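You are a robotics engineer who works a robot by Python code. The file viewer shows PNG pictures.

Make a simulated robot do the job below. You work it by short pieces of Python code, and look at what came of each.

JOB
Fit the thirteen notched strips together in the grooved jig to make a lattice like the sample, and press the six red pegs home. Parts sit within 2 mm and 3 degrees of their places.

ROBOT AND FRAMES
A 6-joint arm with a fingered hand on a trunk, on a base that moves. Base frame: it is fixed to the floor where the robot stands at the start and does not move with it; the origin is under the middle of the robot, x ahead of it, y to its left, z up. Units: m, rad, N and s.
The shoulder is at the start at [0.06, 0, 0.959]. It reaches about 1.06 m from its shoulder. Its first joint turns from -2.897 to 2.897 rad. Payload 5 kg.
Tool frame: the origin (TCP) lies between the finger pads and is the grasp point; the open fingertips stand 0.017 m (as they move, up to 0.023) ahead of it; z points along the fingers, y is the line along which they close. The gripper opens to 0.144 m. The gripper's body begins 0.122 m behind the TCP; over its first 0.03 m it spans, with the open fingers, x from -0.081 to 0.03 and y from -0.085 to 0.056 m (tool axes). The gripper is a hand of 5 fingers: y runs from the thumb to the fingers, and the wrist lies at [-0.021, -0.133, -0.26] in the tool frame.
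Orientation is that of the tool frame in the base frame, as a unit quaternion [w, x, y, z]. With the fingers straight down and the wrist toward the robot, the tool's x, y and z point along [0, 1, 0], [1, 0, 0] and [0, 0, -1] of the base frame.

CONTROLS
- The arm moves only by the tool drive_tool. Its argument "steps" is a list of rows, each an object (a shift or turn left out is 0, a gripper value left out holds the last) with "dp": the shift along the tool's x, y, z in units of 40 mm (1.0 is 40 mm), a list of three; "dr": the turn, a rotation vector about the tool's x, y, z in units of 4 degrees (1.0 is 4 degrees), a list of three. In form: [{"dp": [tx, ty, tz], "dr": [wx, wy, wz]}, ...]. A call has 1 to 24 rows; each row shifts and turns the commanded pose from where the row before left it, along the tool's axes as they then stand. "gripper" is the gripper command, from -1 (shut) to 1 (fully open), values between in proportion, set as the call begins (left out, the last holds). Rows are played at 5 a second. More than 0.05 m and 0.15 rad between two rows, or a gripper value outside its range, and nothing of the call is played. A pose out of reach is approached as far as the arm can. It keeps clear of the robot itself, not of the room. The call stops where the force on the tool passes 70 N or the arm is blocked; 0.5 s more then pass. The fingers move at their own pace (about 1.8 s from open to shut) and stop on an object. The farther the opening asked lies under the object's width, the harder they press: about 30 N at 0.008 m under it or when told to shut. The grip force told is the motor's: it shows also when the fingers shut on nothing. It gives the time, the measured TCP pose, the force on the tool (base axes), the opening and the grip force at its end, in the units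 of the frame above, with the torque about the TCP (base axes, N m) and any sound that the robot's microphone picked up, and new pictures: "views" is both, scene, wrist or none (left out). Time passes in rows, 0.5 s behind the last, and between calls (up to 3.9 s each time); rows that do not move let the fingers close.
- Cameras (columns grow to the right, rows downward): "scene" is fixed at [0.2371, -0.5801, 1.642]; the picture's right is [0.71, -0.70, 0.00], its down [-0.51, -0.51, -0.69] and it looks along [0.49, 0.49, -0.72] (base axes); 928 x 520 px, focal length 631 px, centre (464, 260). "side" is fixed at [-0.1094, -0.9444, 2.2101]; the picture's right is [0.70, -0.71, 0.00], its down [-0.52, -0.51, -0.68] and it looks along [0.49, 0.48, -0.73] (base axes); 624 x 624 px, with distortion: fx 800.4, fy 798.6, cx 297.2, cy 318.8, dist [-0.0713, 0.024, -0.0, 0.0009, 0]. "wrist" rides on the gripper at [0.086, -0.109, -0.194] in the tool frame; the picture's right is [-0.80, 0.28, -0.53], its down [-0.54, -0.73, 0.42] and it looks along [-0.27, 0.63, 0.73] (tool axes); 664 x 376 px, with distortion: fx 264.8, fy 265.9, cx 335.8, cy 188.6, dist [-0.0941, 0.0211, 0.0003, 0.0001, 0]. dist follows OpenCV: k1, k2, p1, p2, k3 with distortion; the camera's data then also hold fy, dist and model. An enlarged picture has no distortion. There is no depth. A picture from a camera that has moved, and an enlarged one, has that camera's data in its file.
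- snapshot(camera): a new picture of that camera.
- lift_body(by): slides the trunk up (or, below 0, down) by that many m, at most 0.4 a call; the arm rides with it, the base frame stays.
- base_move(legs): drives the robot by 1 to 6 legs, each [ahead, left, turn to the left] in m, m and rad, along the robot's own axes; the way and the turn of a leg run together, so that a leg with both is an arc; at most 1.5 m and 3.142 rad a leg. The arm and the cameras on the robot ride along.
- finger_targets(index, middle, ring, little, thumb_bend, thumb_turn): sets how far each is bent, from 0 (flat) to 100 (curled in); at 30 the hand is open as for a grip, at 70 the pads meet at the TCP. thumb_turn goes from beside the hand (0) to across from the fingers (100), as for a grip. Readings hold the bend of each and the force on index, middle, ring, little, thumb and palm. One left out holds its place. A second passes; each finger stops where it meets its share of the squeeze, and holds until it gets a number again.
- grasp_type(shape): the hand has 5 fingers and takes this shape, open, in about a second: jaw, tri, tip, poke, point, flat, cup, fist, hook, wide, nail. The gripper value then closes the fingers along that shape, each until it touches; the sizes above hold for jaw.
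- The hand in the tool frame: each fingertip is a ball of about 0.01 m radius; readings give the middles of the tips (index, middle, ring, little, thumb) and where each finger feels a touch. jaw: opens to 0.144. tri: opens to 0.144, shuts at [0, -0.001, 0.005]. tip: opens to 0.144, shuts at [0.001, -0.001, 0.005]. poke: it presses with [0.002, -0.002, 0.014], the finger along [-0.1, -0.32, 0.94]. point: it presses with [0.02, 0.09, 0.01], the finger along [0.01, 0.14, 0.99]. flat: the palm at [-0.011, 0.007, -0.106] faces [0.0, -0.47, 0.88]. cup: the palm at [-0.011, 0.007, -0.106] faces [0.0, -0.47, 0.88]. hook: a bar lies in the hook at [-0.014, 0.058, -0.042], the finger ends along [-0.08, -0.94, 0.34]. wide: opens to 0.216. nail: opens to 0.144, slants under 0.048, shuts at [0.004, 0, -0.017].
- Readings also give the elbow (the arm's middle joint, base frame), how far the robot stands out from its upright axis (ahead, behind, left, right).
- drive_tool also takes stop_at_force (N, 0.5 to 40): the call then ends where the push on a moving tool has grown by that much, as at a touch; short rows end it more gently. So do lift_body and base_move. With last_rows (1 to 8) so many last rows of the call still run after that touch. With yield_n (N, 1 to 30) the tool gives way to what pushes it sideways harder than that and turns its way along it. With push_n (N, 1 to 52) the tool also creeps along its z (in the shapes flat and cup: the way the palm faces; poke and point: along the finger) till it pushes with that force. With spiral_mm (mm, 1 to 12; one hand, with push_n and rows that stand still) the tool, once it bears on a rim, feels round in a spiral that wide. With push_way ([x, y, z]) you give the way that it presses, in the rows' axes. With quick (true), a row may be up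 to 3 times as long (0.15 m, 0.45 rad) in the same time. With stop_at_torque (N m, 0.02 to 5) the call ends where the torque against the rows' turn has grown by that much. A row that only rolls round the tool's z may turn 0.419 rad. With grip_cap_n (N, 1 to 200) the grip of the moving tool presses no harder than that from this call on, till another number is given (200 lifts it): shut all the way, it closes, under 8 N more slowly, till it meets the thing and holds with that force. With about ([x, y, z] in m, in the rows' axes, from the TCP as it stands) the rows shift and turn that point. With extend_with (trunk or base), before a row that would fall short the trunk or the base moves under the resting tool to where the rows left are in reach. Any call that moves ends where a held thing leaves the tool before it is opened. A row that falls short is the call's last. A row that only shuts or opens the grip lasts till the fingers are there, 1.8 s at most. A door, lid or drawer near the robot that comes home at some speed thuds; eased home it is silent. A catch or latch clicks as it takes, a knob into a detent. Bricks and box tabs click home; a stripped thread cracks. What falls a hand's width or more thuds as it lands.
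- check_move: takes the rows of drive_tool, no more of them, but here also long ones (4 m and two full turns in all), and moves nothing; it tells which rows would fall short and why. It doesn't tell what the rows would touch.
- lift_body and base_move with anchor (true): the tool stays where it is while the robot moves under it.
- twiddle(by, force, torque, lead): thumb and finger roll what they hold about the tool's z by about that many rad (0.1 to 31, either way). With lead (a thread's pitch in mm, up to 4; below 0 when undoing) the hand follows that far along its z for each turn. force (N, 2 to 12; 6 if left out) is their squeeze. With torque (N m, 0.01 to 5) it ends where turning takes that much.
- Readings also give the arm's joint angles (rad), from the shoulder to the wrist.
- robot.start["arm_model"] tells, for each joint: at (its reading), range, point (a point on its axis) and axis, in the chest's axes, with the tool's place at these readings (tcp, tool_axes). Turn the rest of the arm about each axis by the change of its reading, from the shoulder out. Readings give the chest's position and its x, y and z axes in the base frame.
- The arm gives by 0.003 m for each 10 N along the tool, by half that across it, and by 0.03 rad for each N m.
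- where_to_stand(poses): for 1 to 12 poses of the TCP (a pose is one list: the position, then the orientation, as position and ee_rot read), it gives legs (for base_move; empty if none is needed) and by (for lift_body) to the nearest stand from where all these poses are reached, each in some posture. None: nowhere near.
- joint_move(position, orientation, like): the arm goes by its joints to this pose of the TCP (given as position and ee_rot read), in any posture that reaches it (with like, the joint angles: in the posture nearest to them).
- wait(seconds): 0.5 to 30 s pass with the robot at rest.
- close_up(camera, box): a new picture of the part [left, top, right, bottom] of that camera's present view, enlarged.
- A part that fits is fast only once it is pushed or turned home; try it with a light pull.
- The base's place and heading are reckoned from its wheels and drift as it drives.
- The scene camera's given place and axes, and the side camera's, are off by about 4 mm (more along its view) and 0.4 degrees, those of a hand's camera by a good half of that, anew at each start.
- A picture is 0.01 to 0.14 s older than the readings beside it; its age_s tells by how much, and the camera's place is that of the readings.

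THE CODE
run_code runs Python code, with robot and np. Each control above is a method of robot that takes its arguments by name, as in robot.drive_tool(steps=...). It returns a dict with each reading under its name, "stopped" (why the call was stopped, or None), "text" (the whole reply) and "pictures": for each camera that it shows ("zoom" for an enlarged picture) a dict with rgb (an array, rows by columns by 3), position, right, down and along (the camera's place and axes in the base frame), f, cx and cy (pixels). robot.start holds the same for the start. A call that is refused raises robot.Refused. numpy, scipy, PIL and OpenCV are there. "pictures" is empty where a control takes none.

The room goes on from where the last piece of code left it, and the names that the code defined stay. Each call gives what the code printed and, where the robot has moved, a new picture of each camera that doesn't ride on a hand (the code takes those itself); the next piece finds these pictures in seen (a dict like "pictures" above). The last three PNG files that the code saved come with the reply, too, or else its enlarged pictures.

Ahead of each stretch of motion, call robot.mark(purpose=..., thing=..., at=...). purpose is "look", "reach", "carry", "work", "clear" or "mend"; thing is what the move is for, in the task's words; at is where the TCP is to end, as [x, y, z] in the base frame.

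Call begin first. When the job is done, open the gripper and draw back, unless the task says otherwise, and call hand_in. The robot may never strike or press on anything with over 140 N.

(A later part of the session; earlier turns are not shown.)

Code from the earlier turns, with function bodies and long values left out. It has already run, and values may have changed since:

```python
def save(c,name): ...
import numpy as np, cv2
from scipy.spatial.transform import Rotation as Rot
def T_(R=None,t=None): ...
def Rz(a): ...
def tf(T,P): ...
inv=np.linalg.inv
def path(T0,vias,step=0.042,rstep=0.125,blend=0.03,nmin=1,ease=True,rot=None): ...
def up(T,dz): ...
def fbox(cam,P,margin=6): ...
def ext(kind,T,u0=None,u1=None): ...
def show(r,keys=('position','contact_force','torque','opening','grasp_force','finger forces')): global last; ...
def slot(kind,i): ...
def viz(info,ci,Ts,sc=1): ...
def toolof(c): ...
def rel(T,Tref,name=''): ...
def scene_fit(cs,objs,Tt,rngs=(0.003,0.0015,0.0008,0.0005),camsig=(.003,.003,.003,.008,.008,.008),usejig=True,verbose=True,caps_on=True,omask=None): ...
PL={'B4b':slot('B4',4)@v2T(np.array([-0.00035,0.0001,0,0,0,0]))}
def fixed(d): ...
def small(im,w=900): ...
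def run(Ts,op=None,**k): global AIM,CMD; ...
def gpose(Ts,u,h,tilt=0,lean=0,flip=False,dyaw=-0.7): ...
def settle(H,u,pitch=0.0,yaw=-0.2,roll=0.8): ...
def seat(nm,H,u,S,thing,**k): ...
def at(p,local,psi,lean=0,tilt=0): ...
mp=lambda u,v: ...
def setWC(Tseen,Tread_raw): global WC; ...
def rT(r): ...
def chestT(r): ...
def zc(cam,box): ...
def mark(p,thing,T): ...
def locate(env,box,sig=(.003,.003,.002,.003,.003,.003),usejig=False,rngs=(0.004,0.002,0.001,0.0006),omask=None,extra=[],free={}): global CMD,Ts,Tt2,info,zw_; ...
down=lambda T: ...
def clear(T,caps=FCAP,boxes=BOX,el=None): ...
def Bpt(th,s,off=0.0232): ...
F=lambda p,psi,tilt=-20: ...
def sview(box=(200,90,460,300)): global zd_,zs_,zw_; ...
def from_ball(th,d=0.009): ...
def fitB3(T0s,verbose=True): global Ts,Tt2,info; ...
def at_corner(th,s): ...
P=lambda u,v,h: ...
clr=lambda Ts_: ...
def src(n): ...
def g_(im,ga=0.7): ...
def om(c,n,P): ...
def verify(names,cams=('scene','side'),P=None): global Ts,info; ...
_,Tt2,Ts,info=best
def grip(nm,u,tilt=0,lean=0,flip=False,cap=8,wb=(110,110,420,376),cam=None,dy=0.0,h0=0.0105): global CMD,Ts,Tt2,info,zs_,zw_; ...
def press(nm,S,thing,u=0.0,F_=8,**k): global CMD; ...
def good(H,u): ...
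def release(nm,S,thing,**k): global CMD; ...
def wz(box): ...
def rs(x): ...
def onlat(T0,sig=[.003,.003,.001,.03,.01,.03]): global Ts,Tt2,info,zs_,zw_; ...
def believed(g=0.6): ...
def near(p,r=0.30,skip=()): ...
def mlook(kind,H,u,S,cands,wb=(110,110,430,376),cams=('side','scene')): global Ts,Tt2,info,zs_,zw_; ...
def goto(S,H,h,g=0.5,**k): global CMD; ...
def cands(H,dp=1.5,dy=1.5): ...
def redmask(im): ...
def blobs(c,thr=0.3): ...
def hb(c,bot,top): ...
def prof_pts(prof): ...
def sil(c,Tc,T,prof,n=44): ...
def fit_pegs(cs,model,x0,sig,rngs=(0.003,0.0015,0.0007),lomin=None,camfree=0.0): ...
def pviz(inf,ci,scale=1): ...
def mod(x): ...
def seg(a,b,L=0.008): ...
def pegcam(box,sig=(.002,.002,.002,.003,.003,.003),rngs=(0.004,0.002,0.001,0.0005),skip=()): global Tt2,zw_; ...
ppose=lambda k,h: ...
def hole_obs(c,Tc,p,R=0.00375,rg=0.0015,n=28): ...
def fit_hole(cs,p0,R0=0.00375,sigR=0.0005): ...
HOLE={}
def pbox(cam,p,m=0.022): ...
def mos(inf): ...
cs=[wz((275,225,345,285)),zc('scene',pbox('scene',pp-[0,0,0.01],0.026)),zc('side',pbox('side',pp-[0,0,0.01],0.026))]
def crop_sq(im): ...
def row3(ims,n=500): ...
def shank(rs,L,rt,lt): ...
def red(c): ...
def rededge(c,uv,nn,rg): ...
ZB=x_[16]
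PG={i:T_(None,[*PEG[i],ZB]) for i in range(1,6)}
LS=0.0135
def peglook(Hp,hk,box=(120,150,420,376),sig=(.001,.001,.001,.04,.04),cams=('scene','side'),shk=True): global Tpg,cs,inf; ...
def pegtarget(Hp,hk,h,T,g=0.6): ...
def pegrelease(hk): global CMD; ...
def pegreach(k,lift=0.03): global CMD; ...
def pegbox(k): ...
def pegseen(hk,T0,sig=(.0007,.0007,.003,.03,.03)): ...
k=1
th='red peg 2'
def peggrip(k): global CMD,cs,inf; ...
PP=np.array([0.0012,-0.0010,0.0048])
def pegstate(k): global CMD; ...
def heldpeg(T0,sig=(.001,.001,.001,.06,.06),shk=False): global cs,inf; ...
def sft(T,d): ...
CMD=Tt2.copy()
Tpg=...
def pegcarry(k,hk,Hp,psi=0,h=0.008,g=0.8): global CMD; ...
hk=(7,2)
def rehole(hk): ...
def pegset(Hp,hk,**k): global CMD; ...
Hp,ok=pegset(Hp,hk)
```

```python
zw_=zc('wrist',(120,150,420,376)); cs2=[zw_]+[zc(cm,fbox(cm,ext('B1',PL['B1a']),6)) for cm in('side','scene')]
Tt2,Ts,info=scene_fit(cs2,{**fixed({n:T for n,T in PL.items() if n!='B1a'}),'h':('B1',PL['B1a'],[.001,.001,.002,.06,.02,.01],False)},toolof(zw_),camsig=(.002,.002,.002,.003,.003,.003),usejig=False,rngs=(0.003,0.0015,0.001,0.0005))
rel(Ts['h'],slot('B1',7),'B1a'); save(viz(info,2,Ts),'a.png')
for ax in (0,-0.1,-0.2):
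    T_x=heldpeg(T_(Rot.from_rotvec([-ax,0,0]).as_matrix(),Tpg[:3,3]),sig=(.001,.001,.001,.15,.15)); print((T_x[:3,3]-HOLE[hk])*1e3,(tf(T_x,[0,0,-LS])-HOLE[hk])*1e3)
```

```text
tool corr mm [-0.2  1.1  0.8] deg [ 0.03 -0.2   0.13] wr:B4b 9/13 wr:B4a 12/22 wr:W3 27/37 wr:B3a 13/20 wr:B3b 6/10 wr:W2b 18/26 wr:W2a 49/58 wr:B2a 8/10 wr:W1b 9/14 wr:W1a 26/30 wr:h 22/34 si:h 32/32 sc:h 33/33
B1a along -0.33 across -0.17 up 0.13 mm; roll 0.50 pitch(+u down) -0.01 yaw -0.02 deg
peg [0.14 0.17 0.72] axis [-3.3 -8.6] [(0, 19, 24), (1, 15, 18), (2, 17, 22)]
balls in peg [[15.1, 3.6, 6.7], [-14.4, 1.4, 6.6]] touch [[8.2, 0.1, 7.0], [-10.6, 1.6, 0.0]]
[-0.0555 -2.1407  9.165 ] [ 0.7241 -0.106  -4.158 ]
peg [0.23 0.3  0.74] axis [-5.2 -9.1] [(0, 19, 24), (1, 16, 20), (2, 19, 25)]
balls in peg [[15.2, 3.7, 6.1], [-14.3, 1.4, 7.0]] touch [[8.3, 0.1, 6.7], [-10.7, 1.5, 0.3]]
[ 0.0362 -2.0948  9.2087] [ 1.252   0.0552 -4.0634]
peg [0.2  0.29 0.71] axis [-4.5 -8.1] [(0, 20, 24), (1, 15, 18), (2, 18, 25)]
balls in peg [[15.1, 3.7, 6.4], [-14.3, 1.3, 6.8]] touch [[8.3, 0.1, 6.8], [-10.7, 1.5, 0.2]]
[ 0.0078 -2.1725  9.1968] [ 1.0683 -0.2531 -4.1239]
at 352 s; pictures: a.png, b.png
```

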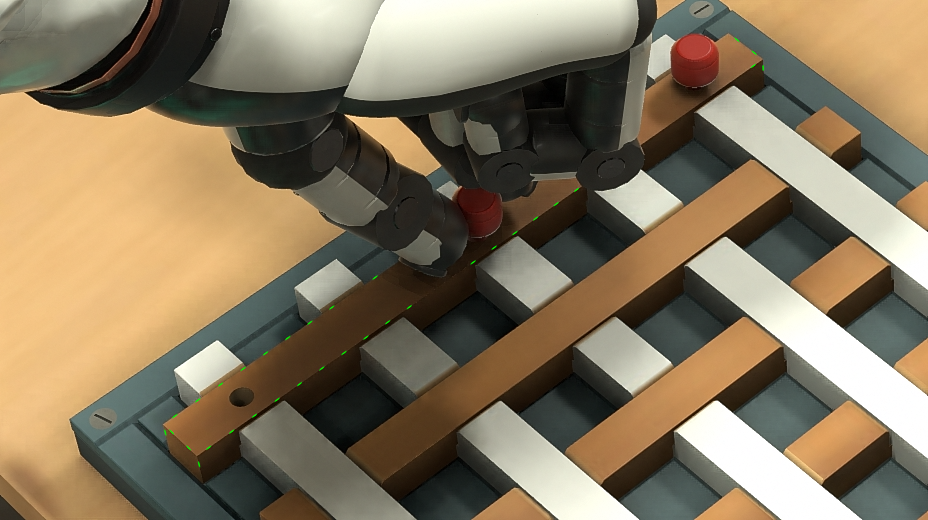

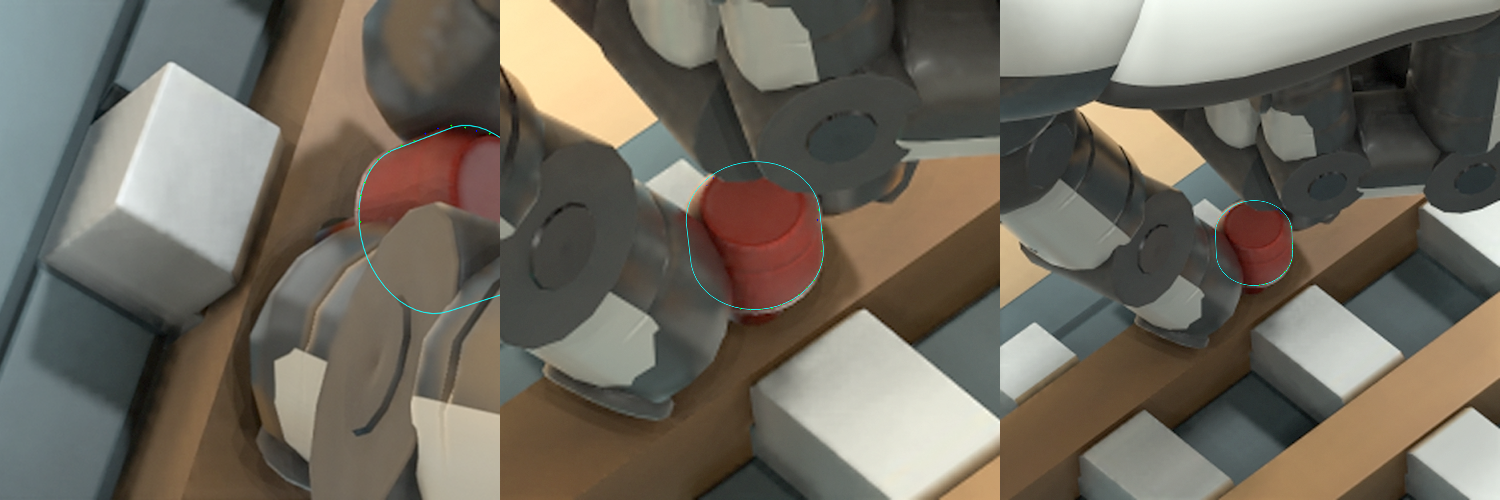

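```python
Tpg=T_x; CMD=Tt2.copy(); mark('mend',th+': set it upright',sft(CMD,[0,-0.002,0.002]))
r=run([up(CMD,0.002),up(CMD,0.0035),up(CMD,0.0045)],op=0.021)
locate(PL,(120,150,420,376),sig=(.002,.002,.002,.003,.003,.003)); CMD=Tt2.copy()
for ax in (0,-0.15):
    Tpg=heldpeg(T_(Rot.from_rotvec([-ax,0,0]).as_matrix(),HOLE[hk]+[0,ax*0.012,0.009]),sig=(.0015,.0015,.001,.15,.15)); print((Tpg[:3,3]-HOLE[hk])*1e3,(tf(Tpg,[0,0,-LS])-HOLE[hk])*1e3)
```

```text
position=[0.6416, 0.0192, 0.8465]; contact_force=[-0.3, -0.2, 0.2]; torque=[0.04, -0.02, 0.01]; opening=0.0181; grasp_force=0.0; finger forces=[0.0, 0.1, 0.0, 0.0, 0.0, 0.0]
   aim-meas mm [1.2 2.8 0.1] deg [ 0.24 -0.06  0.06] tips [0.0019, 0.0213, 0.0058] [-0.0013, -0.0185, 0.004]
tool corr mm [0.4 0.3 1.4] deg [ 0.19 -0.16  0.18] wr:B4b 11/13 wr:B4a 13/22 wr:W3 21/38 wr:B3a 13/22 wr:B3b 3/9 wr:W2b 20/29 wr:W2a 50/62 wr:B2a 10/12 wr:B2b 1/2 wr:W1b 8/14 wr:W1a 23/30 wr:B1a 8/36
peg [ 0.24 -2.27  0.26] axis [ -6.7 -14.2] [(0, 16, 24), (1, 28, 32), (2, 27, 34)]
balls in peg [[20.2, 5.6, 7.8], [-19.5, 2.4, 10.2]] touch []
[ 0.2362 -2.2667  9.2615] [ 1.8195  1.0703 -3.7234]
peg [-0.04 -0.79  0.4 ] axis [-3.5 -9. ] [(0, 15, 28), (1, 27, 32), (2, 28, 31)]
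balls in peg [[20.0, 5.3, 9.4], [-19.8, 1.8, 9.1]] touch []
[-0.0438 -2.6429  9.2817] [ 0.7768 -0.5171 -4.0246]
at 353 s; pictures: scene, side, a.png, b.png
```

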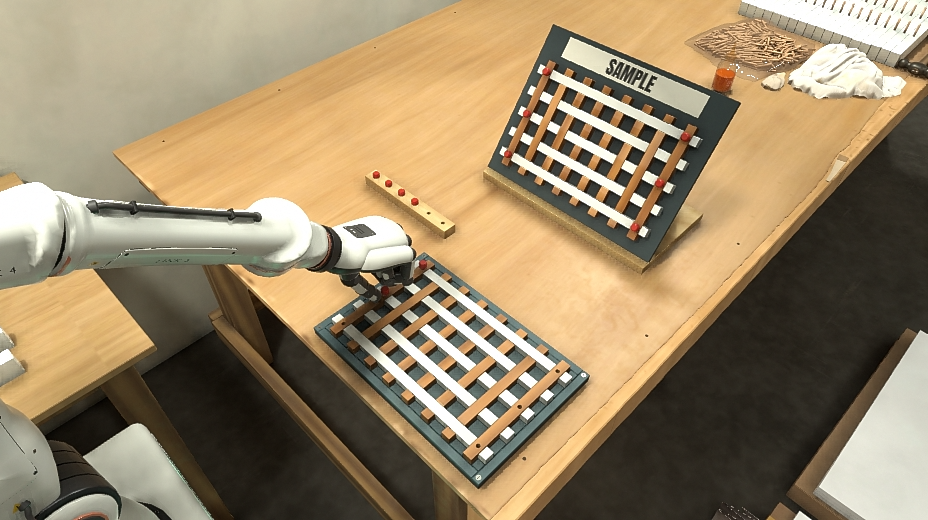

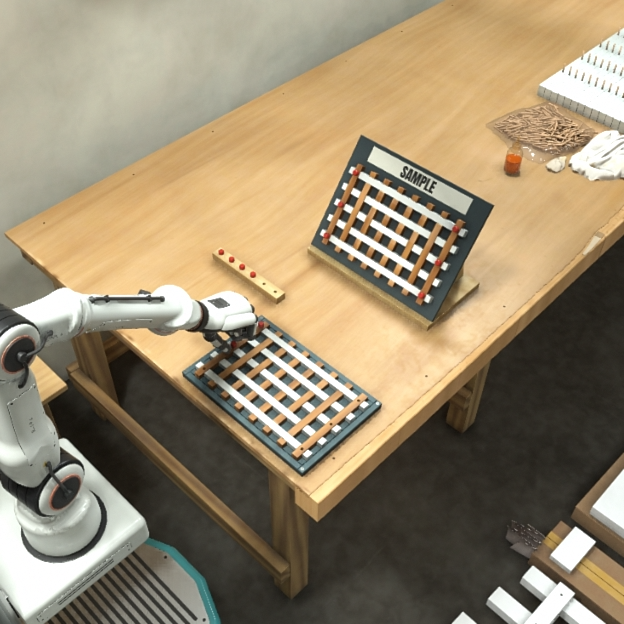

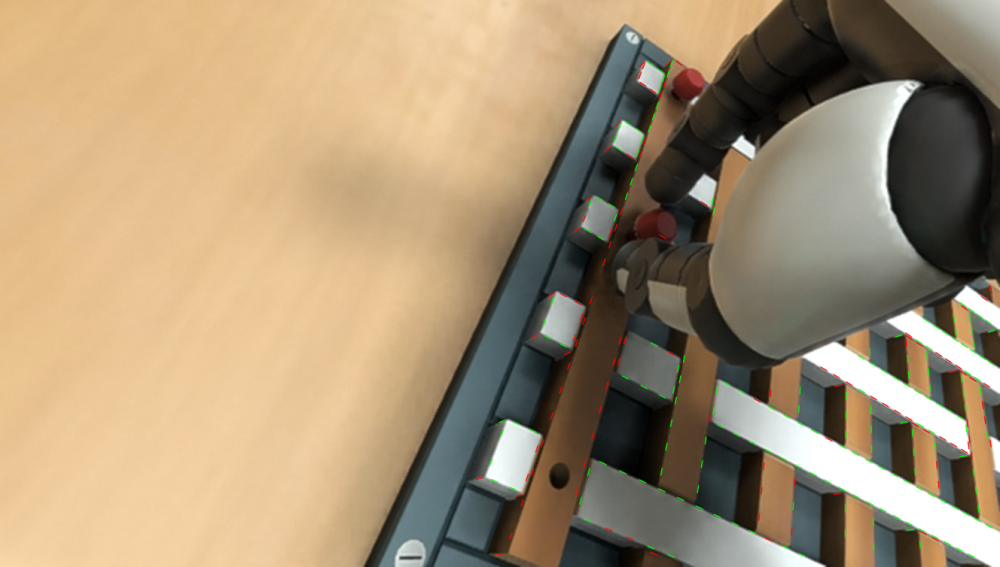

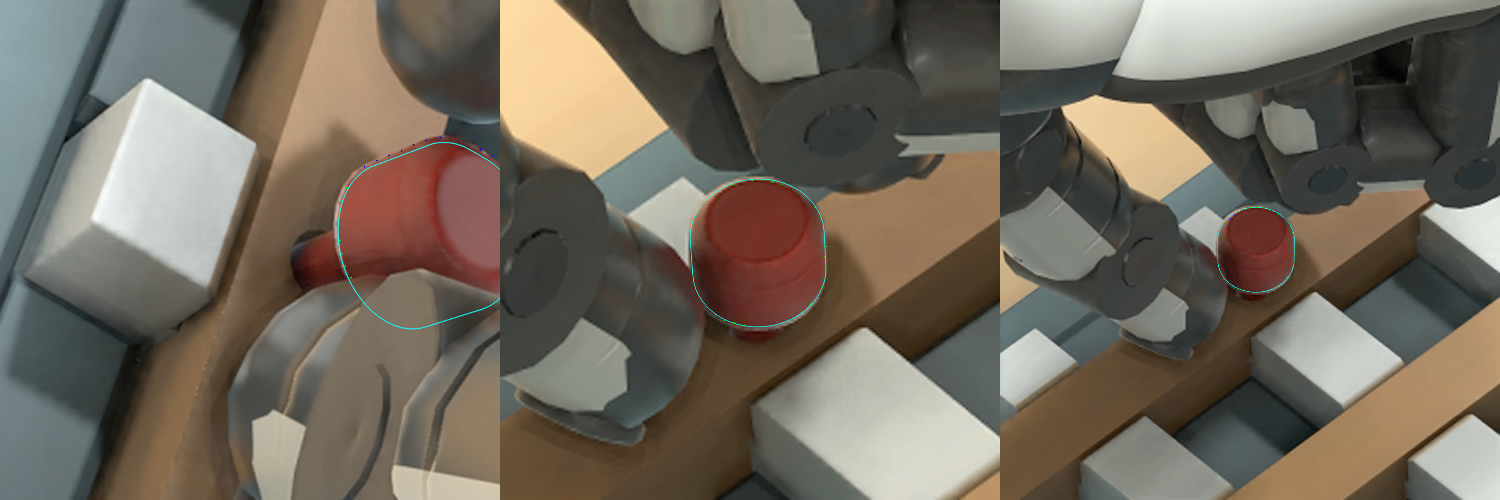

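```python
print(hk,k,th); print(np.round(Tpg,4)); print(np.round(Tt2,4))
def around(cam,p,half,Tt=None):
    c0=zc(cam,[0,0,{'scene':928,'side':624,'wrist':664}[cam],{'scene':520,'side':624,'wrist':376}[cam]])
    return c0
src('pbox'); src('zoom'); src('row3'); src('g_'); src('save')
```

```text
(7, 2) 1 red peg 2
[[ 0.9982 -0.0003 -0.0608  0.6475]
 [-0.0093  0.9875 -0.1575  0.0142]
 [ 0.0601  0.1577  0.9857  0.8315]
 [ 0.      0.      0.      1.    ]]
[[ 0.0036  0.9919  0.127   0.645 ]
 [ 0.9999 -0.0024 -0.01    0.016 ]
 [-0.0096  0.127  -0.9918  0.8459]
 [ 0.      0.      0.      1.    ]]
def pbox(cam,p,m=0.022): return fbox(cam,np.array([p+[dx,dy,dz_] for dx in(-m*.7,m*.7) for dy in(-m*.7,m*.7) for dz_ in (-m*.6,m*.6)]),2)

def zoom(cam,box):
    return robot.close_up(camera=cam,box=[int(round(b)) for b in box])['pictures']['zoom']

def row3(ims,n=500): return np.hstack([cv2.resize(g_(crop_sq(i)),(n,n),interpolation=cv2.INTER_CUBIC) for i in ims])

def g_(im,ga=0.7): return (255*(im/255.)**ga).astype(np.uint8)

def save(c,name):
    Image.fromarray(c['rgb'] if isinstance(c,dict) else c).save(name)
at 353 s; pictures: none, as the robot has not moved
```

```python
Hp=peglook(inv(Tt2)@Tpg,hk,sig=(.001,.001,.002,.06,.06))
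print(last['fingertips'],last['opening'],last.get('touch'))
Ti=inv(T_(np.eye(3),HOLE[hk]))@Tt2
print(np.round(tf(Ti,np.array(last['fingertips']))*1e3,1))
print(np.round(Tt2,4))
im=[zc('scene',pbox('scene',HOLE[hk]+[0,0,0.012],0.04))['rgb'],zc('side',pbox('side',HOLE[hk]+[0,0,0.012],0.04))['rgb'],zc('wrist',(240,190,380,310))['rgb']]
save(row3(im,600),'c.png')
```

```text
tool corr mm [0.4 0.3 1.4] deg [ 0.19 -0.16  0.18] wr:B4b 11/13 wr:B4a 13/22 wr:W3 27/38 wr:B3a 13/22 wr:B3b 4/9 wr:W2b 24/29 wr:W2a 51/62 wr:B2a 10/12 wr:B2b 1/2 wr:W1b 8/14 wr:W1a 22/30 wr:B1a 8/36
[(0, 0, 18, 30), (1, 0, 27, 32), (2, 0, 27, 31)]
tip to hole [ 0.75 -0.38 -4.1 ] head base [ 0.04 -2.58  9.2 ] axis [-3.  -9.4]
[[0.0019, 0.0213, 0.0058], [-0.0113, -0.0028, -0.082], [-0.0346, -0.0057, -0.0921], [-0.0529, -0.008, -0.0985], [-0.0013, -0.0185, 0.004]] 0.0181 None
[[ 19.3   0.9  20.6]
 [-15.8 -11.3 104.7]
 [-20.  -34.5 114.6]
 [-23.2 -52.7 120.9]
 [-20.4  -2.1  17.4]]
[[ 0.0035  0.9919  0.127   0.645 ]
 [ 0.9999 -0.0023 -0.0099  0.016 ]
 [-0.0096  0.127  -0.9919  0.8459]
 [ 0.      0.      0.      1.    ]]
at 353 s; pictures: a.png, b.png, c.png
```

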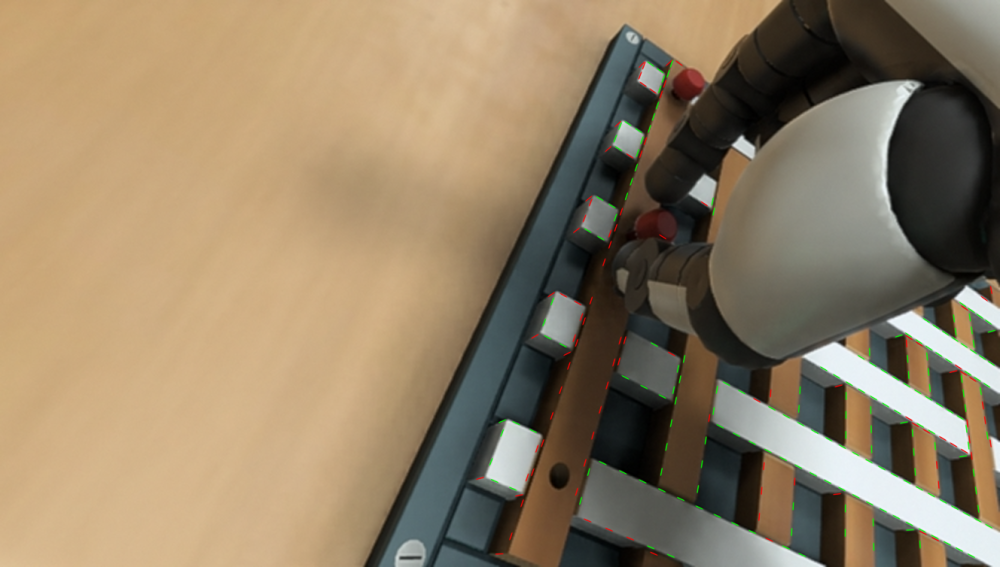

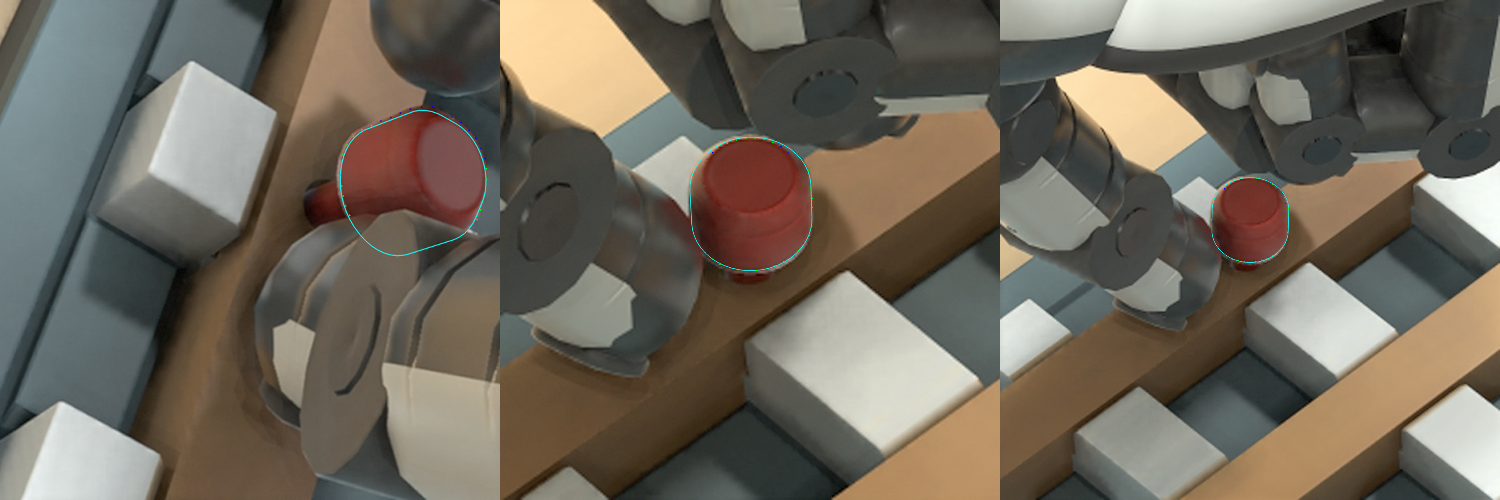

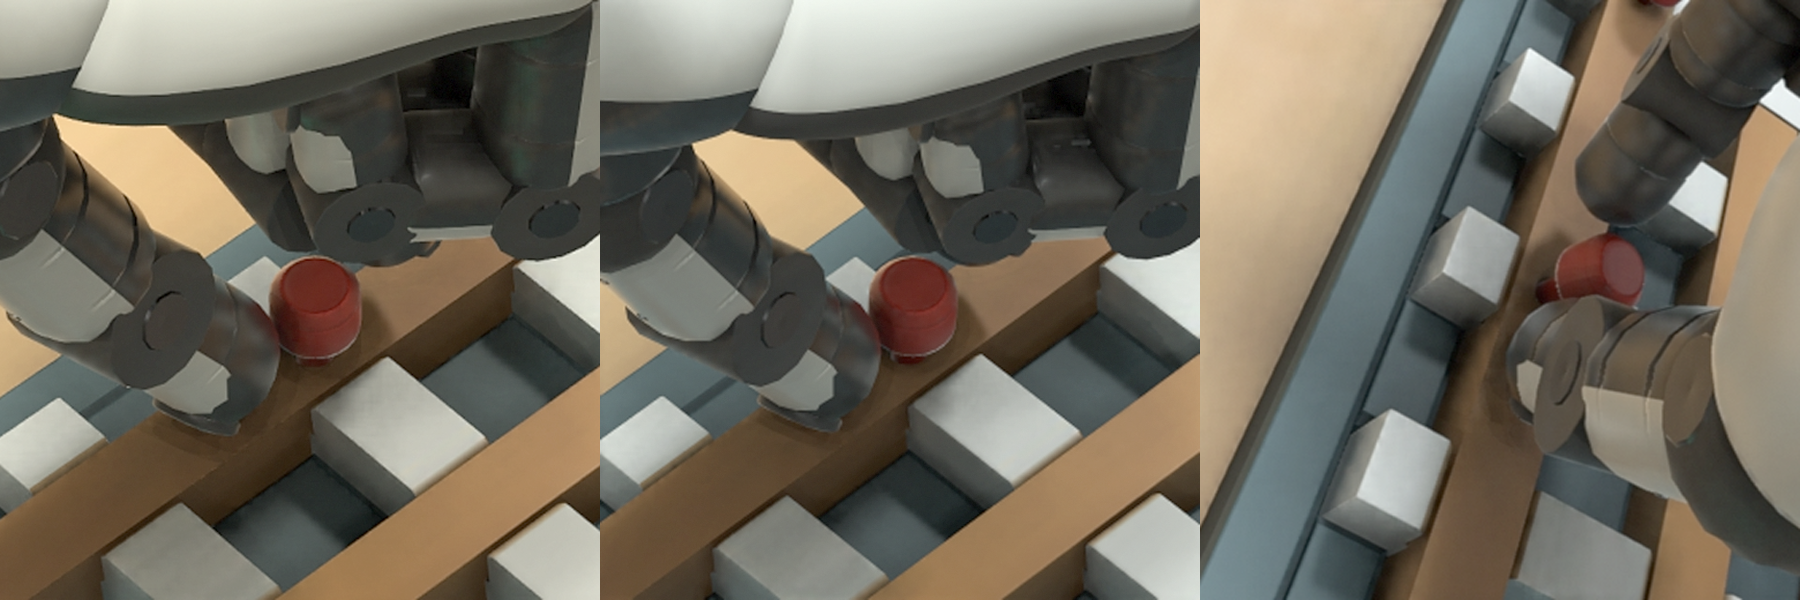

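```python
Tg=at(tf(Tpg,[0,0,0.0075])+[0,-0.0004,0],PP,0,0,-1.0)
CMD=Tt2.copy(); mark('mend',th+': grip its head centred to stand it upright',Tg)
r=run(path(CMD,[Tg],nmin=4,rstep=0.04),stop_at_force=3)
Hp=peglook(inv(Tt2)@Tpg if False else inv(rT(r))@Tpg,hk,sig=(.002,.002,.002,.06,.06))
Ti=inv(T_(np.eye(3),HOLE[hk]))@Tt2
print(np.round(tf(Ti,np.array(last['fingertips'])[[0,4]])*1e3,1))
print(np.round(tf(inv(Tpg)@Tt2,np.array(last['fingertips'])[[0,4]])*1e3,1))
```

```text
position=[0.6463, 0.0151, 0.8452]; contact_force=[1.4, 0.1, -0.2]; torque=[-0.02, -0.01, -0.02]; opening=0.0207; grasp_force=0.1; finger forces=[0.0, 0.1, 0.1, 0.0, 0.1, 0.1]
   aim-meas mm [0.4 1.3 1.6] deg [0.05 0.08 0.37] tips [0.0019, 0.0213, 0.0058] [-0.0001, -0.0225, 0.0042]
tool corr mm [0.1 1.7 1.3] deg [ 0.13 -0.07  0.2 ] wr:B4b 11/12 wr:B4a 10/21 wr:W3 31/38 wr:B3a 12/22 wr:B3b 0/11 wr:W2b 19/25 wr:W2a 50/63 wr:B2a 7/15 wr:W1b 6/13 wr:W1a 23/32 wr:B1a 15/40
[(0, 0, 29, 41), (1, 0, 27, 34), (2, 0, 29, 34)]
tip to hole [-0.17 -0.6  -4.28] head base [-0.14 -2.6   9.07] axis [ 0.1 -8.5]
[[ 22.   -3.6  16.3]
 [-21.8  -5.7  17.2]]
[[ 22.2   0.2   7.3]
 [-21.7  -2.    8.5]]
at 355 s; pictures: scene, side, a.png, b.png
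```

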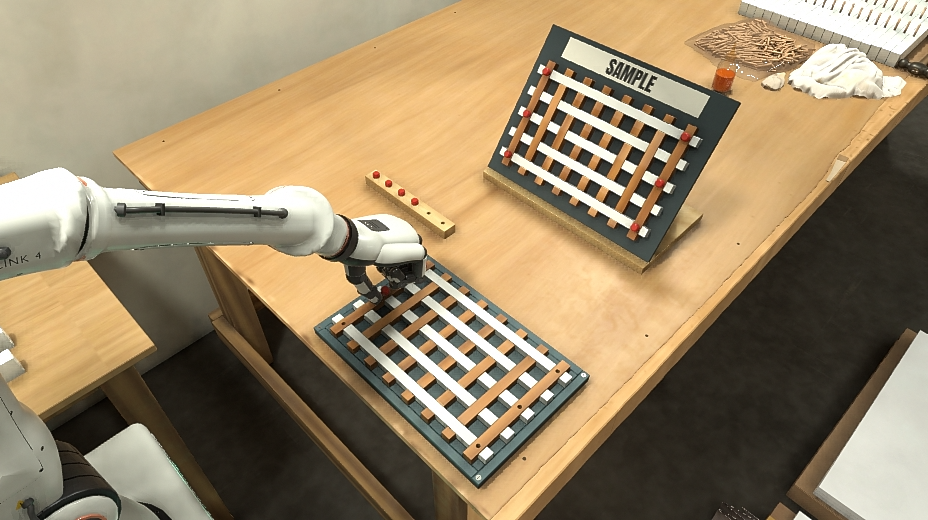

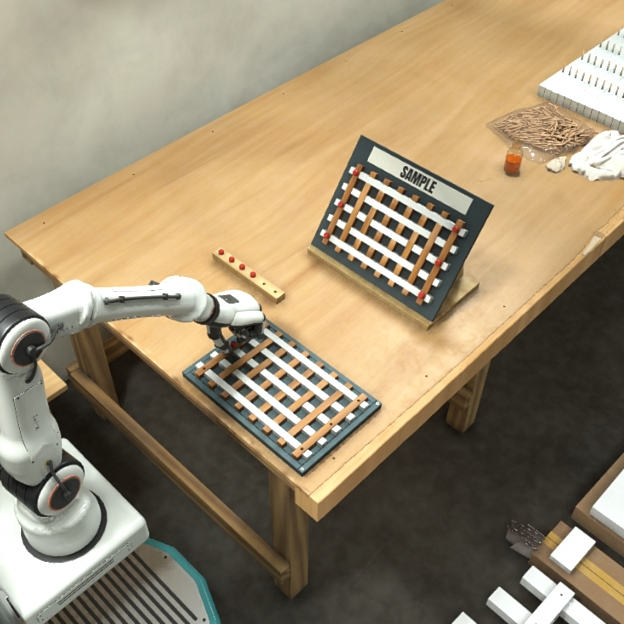

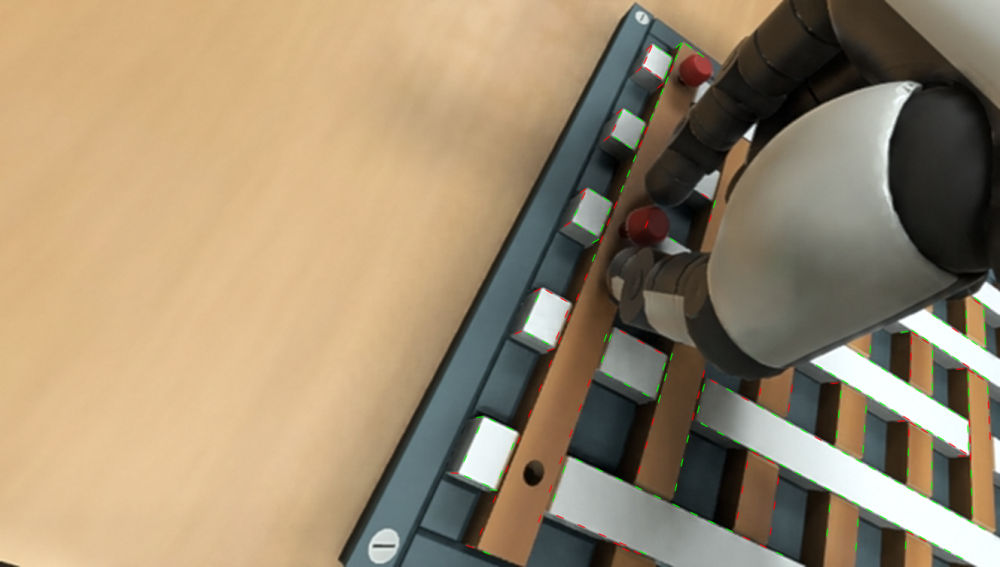

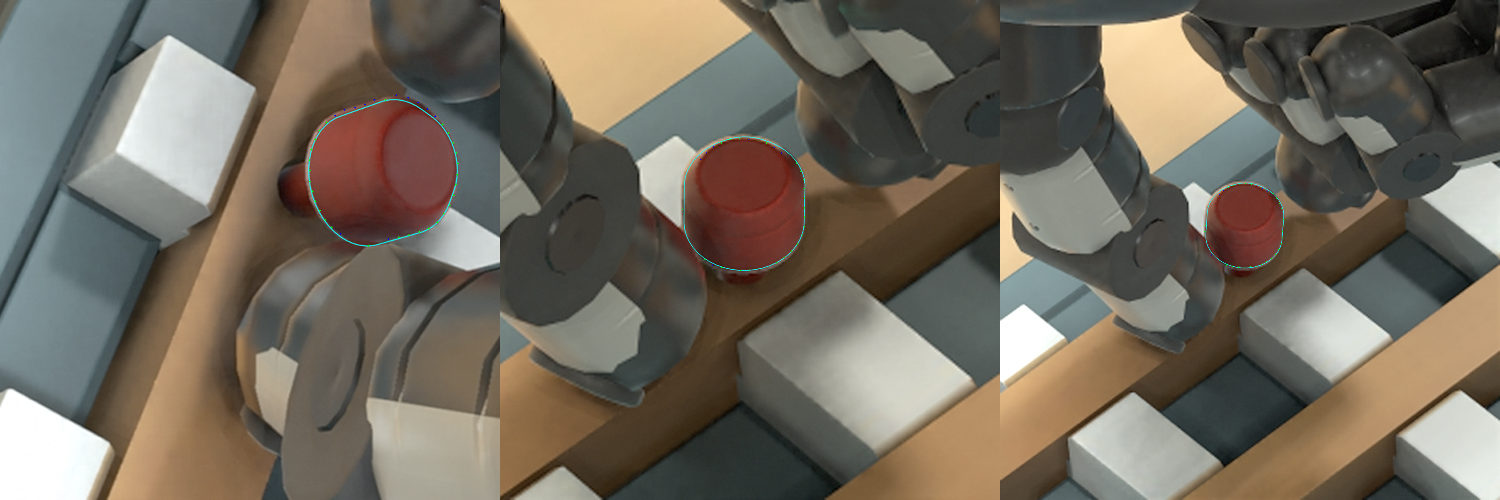

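```python
CMD=Tt2.copy(); Tq=Tpg.copy()
r=run([CMD]*3,op=0.0,grip_cap_n=8)
Hp=peglook(inv(rT(r))@Tq,hk,sig=(.002,.002,.002,.06,.06))
Ti=inv(T_(np.eye(3),HOLE[hk]))@Tt2
print(np.round(tf(Ti,np.array(last['fingertips'])[[0,4]])*1e3,1))
print(np.round(tf(inv(Tpg)@Tt2,np.array(last['fingertips'])[[0,4]])*1e3,1))
```

```text
position=[0.6463, 0.015, 0.8447]; contact_force=[-0.1, -0.7, 0.8]; torque=[-0.01, 0.0, 0.01]; opening=0.0112; grasp_force=8.0; finger forces=[7.3, 0.0, 0.0, 0.0, 7.0, 0.1]
    mean force : [0.29, -0.15, 0.16]
    touch : [[0.0016, 0.0069, 0.0049], None, None, None, [0.0013, -0.0082, 0.0039]]
   aim-meas mm [0.4 1.4 0.7] deg [ 0.32 -0.07  0.13] tips [0.0007, 0.0156, 0.0062] [0.0006, -0.0169, 0.0044]
tool corr mm [0.6 0.8 0.9] deg [ 0.06 -0.15  0.19] wr:B4b 11/12 wr:B4a 14/22 wr:W3 24/40 wr:B3a 9/22 wr:B3b 1/9 wr:W2b 19/25 wr:W2a 49/63 wr:B2a 7/15 wr:W1b 9/13 wr:W1a 25/32 wr:B1a 23/40
[(0, 0, 19, 29), (1, 0, 22, 27), (2, 0, 22, 29)]
tip to hole [ 0.25  0.7  -3.92] head base [ 0.09 -2.01  9.3 ] axis [ -0.7 -11.5]
[[ 16.5  -5.1  15.3]
 [-16.   -5.3  16.5]]
[[ 16.5  -1.7   6.3]
 [-16.   -1.8   7.9]]
at 357 s; pictures: scene, side, a.png, b.png
```

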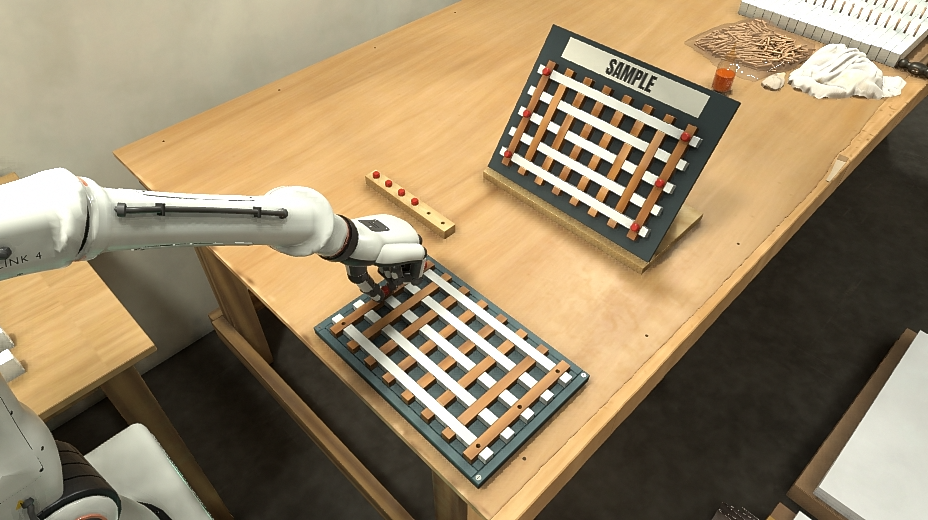

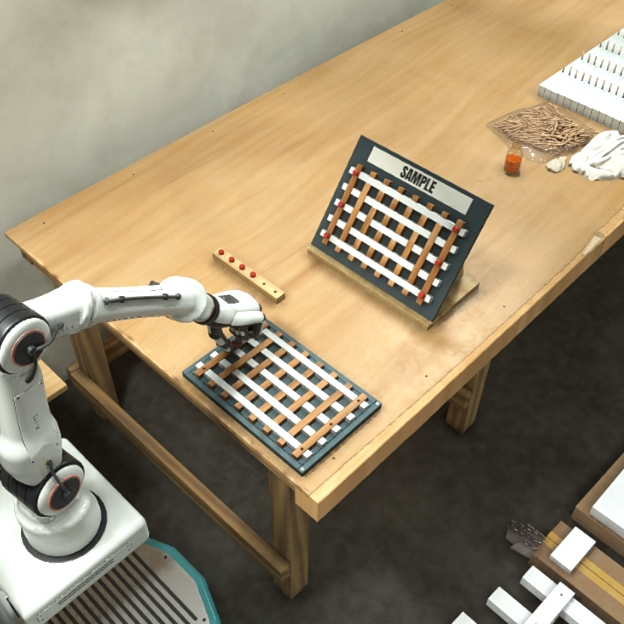

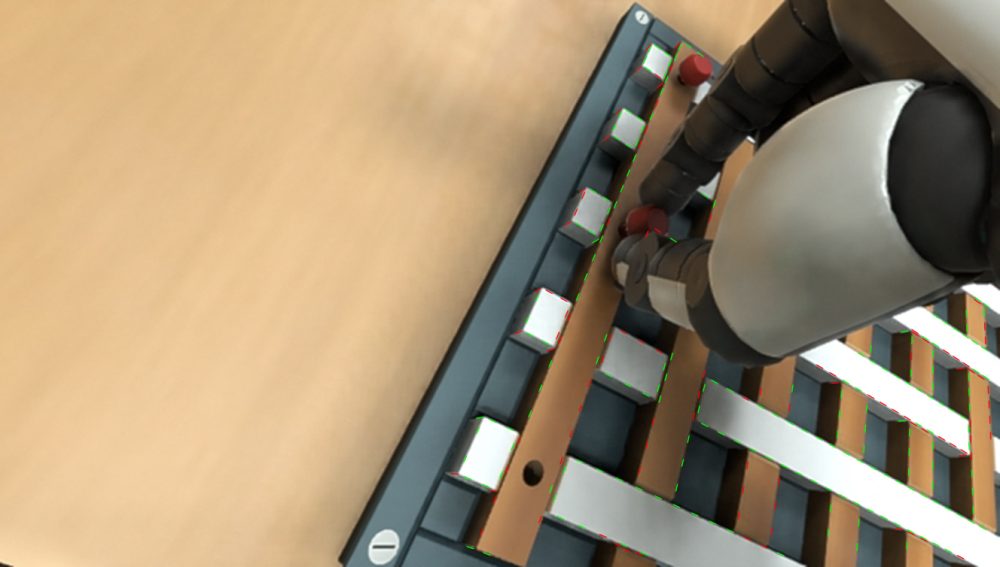

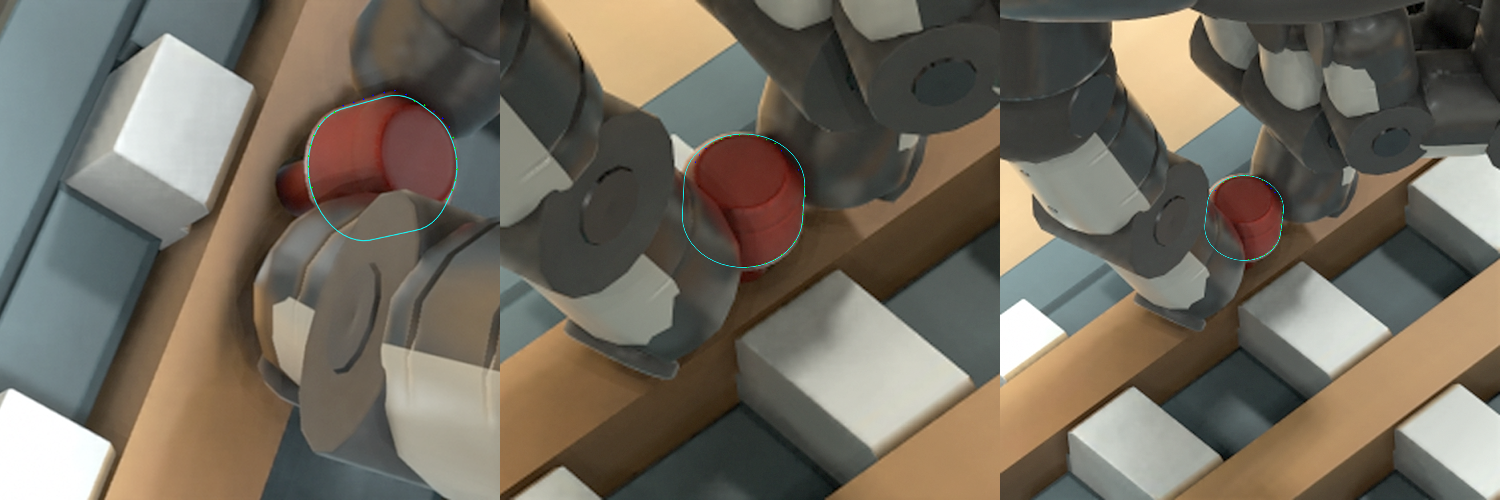

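```python
piv=HOLE[hk]+[0,0,-0.002]
Rr=Rot.from_rotvec([-np.radians(7),0,0]).as_matrix()
T1=T_(Rr@Tt2[:3,:3],piv+Rr@(Tt2[:3,3]-piv)); T1=sft(T1,[0,0.0008,-0.0012]); print(np.round((T1[:3,3]-Tt2[:3,3])*1e3,1))
CMD=Tt2.copy(); mark('mend',th+': stand it upright in its hole',T1)
r=run(path(CMD,[T1],nmin=5,rstep=0.04),stop_at_force=5)
Hp=peglook(Hp,hk,sig=(.002,.002,.002,.08,.08))
Ti=inv(T_(np.eye(3),HOLE[hk]))@Tt2
print(np.round(tf(Ti,np.array(last['fingertips'])[[0,4]])*1e3,1))
print(np.round(tf(inv(Tpg)@Tt2,np.array(last['fingertips'])[[0,4]])*1e3,1))
```

```text
[ 0.   3.7 -0.7]
position=[0.6458, 0.0192, 0.8433]; contact_force=[0.2, 0.2, 1.3]; torque=[-0.01, -0.04, 0.04]; opening=0.0113; grasp_force=7.7; finger forces=[7.9, 0.0, 0.1, 0.0, 6.8, 0.0]
    touch : [[0.0026, 0.0077, 0.007], None, None, None, [0.0009, -0.0082, 0.0036]]
   aim-meas mm [-0.4  2.   0.6] deg [ 0.19 -0.1   0.12] tips [0.0007, 0.0156, 0.0062] [0.0009, -0.0163, 0.0045]
tool corr mm [-0.5 -0.4  1.2] deg [ 0.06 -0.08  0.22] wr:B4b 7/12 wr:B4a 7/21 wr:W3 32/50 wr:B3a 15/26 wr:B3b 1/11 wr:W2b 24/37 wr:W2a 56/69 wr:B2a 8/14 wr:B2b 17/37 wr:W1b 11/21 wr:W1a 27/33 wr:B1a 15/38
[(0, 0, 20, 27), (1, 0, 24, 29), (2, 0, 24, 29)]
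tip to hole [ 0.37  1.03 -4.02] head base [-0.11  0.31  9.46] axis [-2.1 -3.1]
[[ 16.1  -1.7  15.5]
 [-15.9  -1.4  16.6]]
[[ 16.4  -1.6   5.6]
 [-15.5  -1.5   7.7]]
at 359 s; pictures: scene, side, a.png, b.png
```

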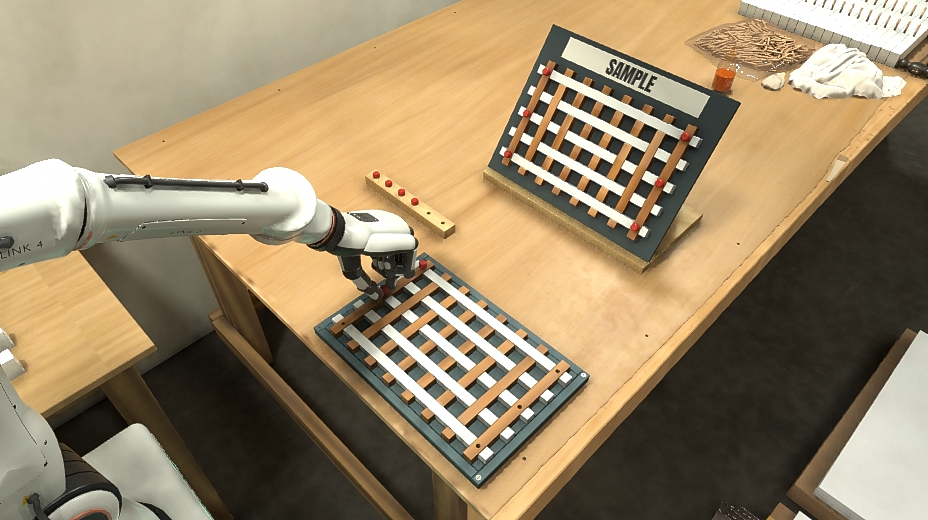

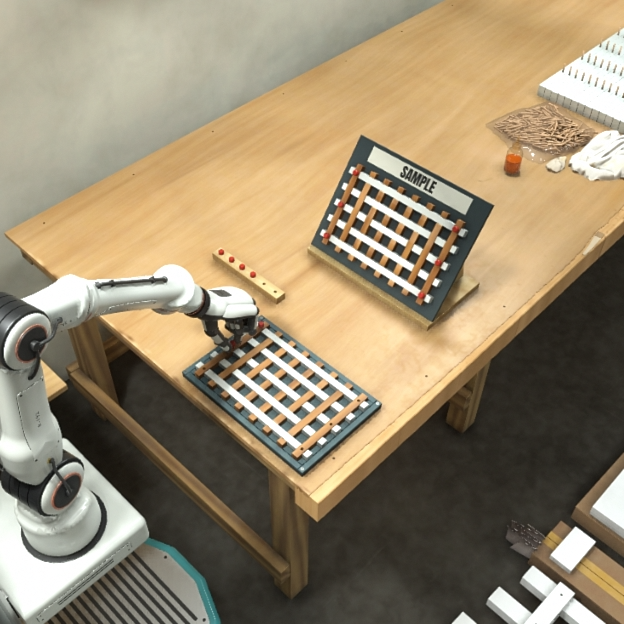

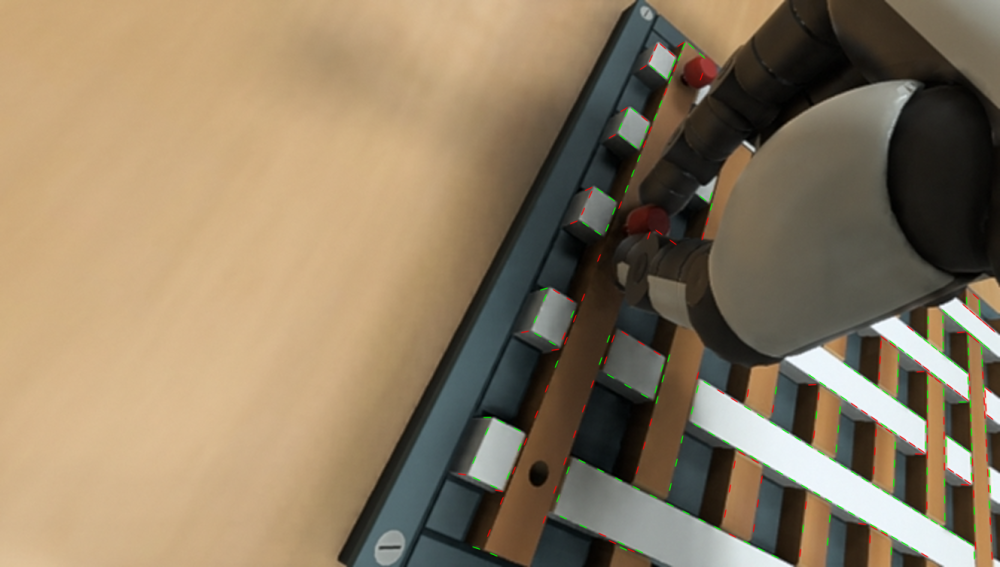

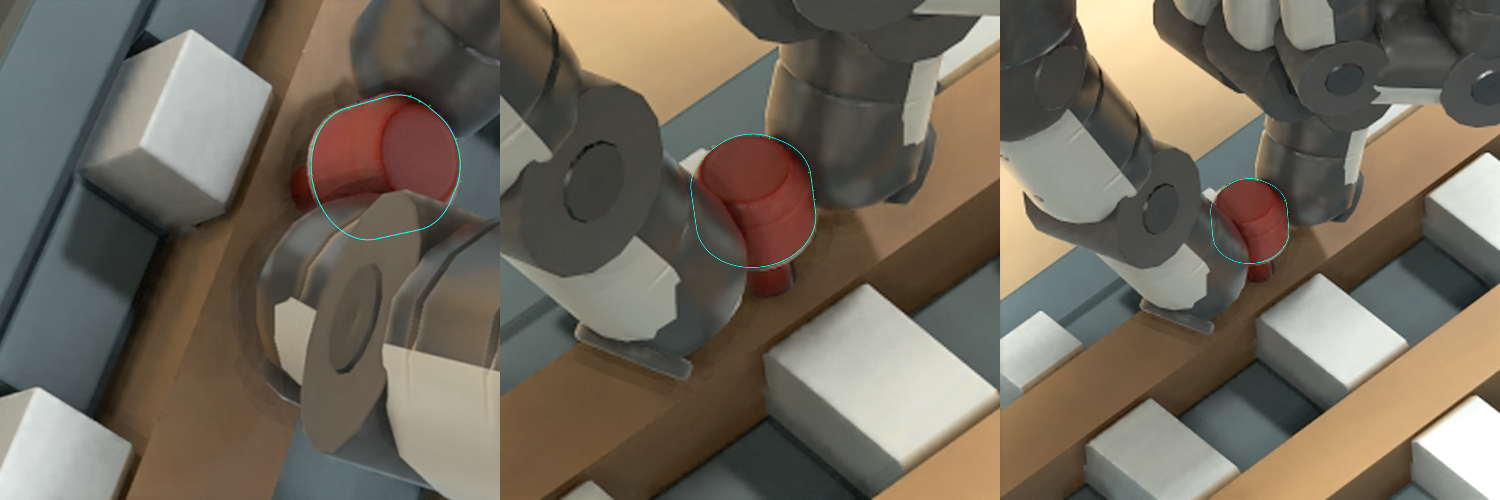

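```python
CMD=Tt2.copy(); mark('work',th+': push it into its hole',up(CMD,-0.005))
r=run([sft(up(CMD,-d_),[0.0003,0,0]) for d_ in (0.002,0.004,0.005,0.005,0.005)],push_n=6,push_way=down(CMD))
Hp=peglook(Hp,hk,sig=(.001,.001,.002,.06,.06))
Ti=inv(T_(np.eye(3),HOLE[hk]))@Tt2
print(np.round(tf(Ti,np.array(last['fingertips'])[[0,4]])*1e3,1))
print(np.round(tf(inv(Tpg)@Tt2,np.array(last['fingertips'])[[0,4]])*1e3,1))
```

```text
position=[0.6448, 0.0189, 0.841]; contact_force=[0.4, 0.3, 5.6]; torque=[-0.03, 0.04, 0.04]; opening=0.0125; grasp_force=7.4; finger forces=[9.3, 0.1, 0.1, 0.0, 9.4, 0.0]
    mean force : [-0.25, 0.15, 6.81]
    touch : [[0.0025, 0.0077, 0.0067], None, None, None, [0.0008, -0.011, 0.0074]]
   aim-meas mm [0.6 2.8 2.3] deg [ 0.13 -0.05  0.21] tips [0.0008, 0.0144, 0.0045] [0.0, -0.0174, 0.0041]
tool corr mm [1.3 1.3 1.1] deg [ 0.08 -0.07  0.14] wr:B4b 9/12 wr:B4a 9/20 wr:W3 29/48 wr:B3a 11/25 wr:B3b 1/10 wr:W2b 22/36 wr:W2a 55/68 wr:B2a 9/13 wr:B2b 15/31 wr:W1b 13/20 wr:W1a 27/32 wr:B1a 17/38
[(0, 0, 25, 30), (1, 0, 24, 30), (2, 0, 24, 29)]
tip to hole [ 1.17  1.2  -6.6 ] head base [0.39 0.18 6.84] axis [-3.3 -4.3]
[[ 15.4  -1.7  14. ]
 [-16.4  -2.6  13.9]]
[[ 15.4  -1.3   6.4]
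 [-16.3  -2.4   8.2]]
at 360 s; pictures: scene, side, a.png, b.png
```

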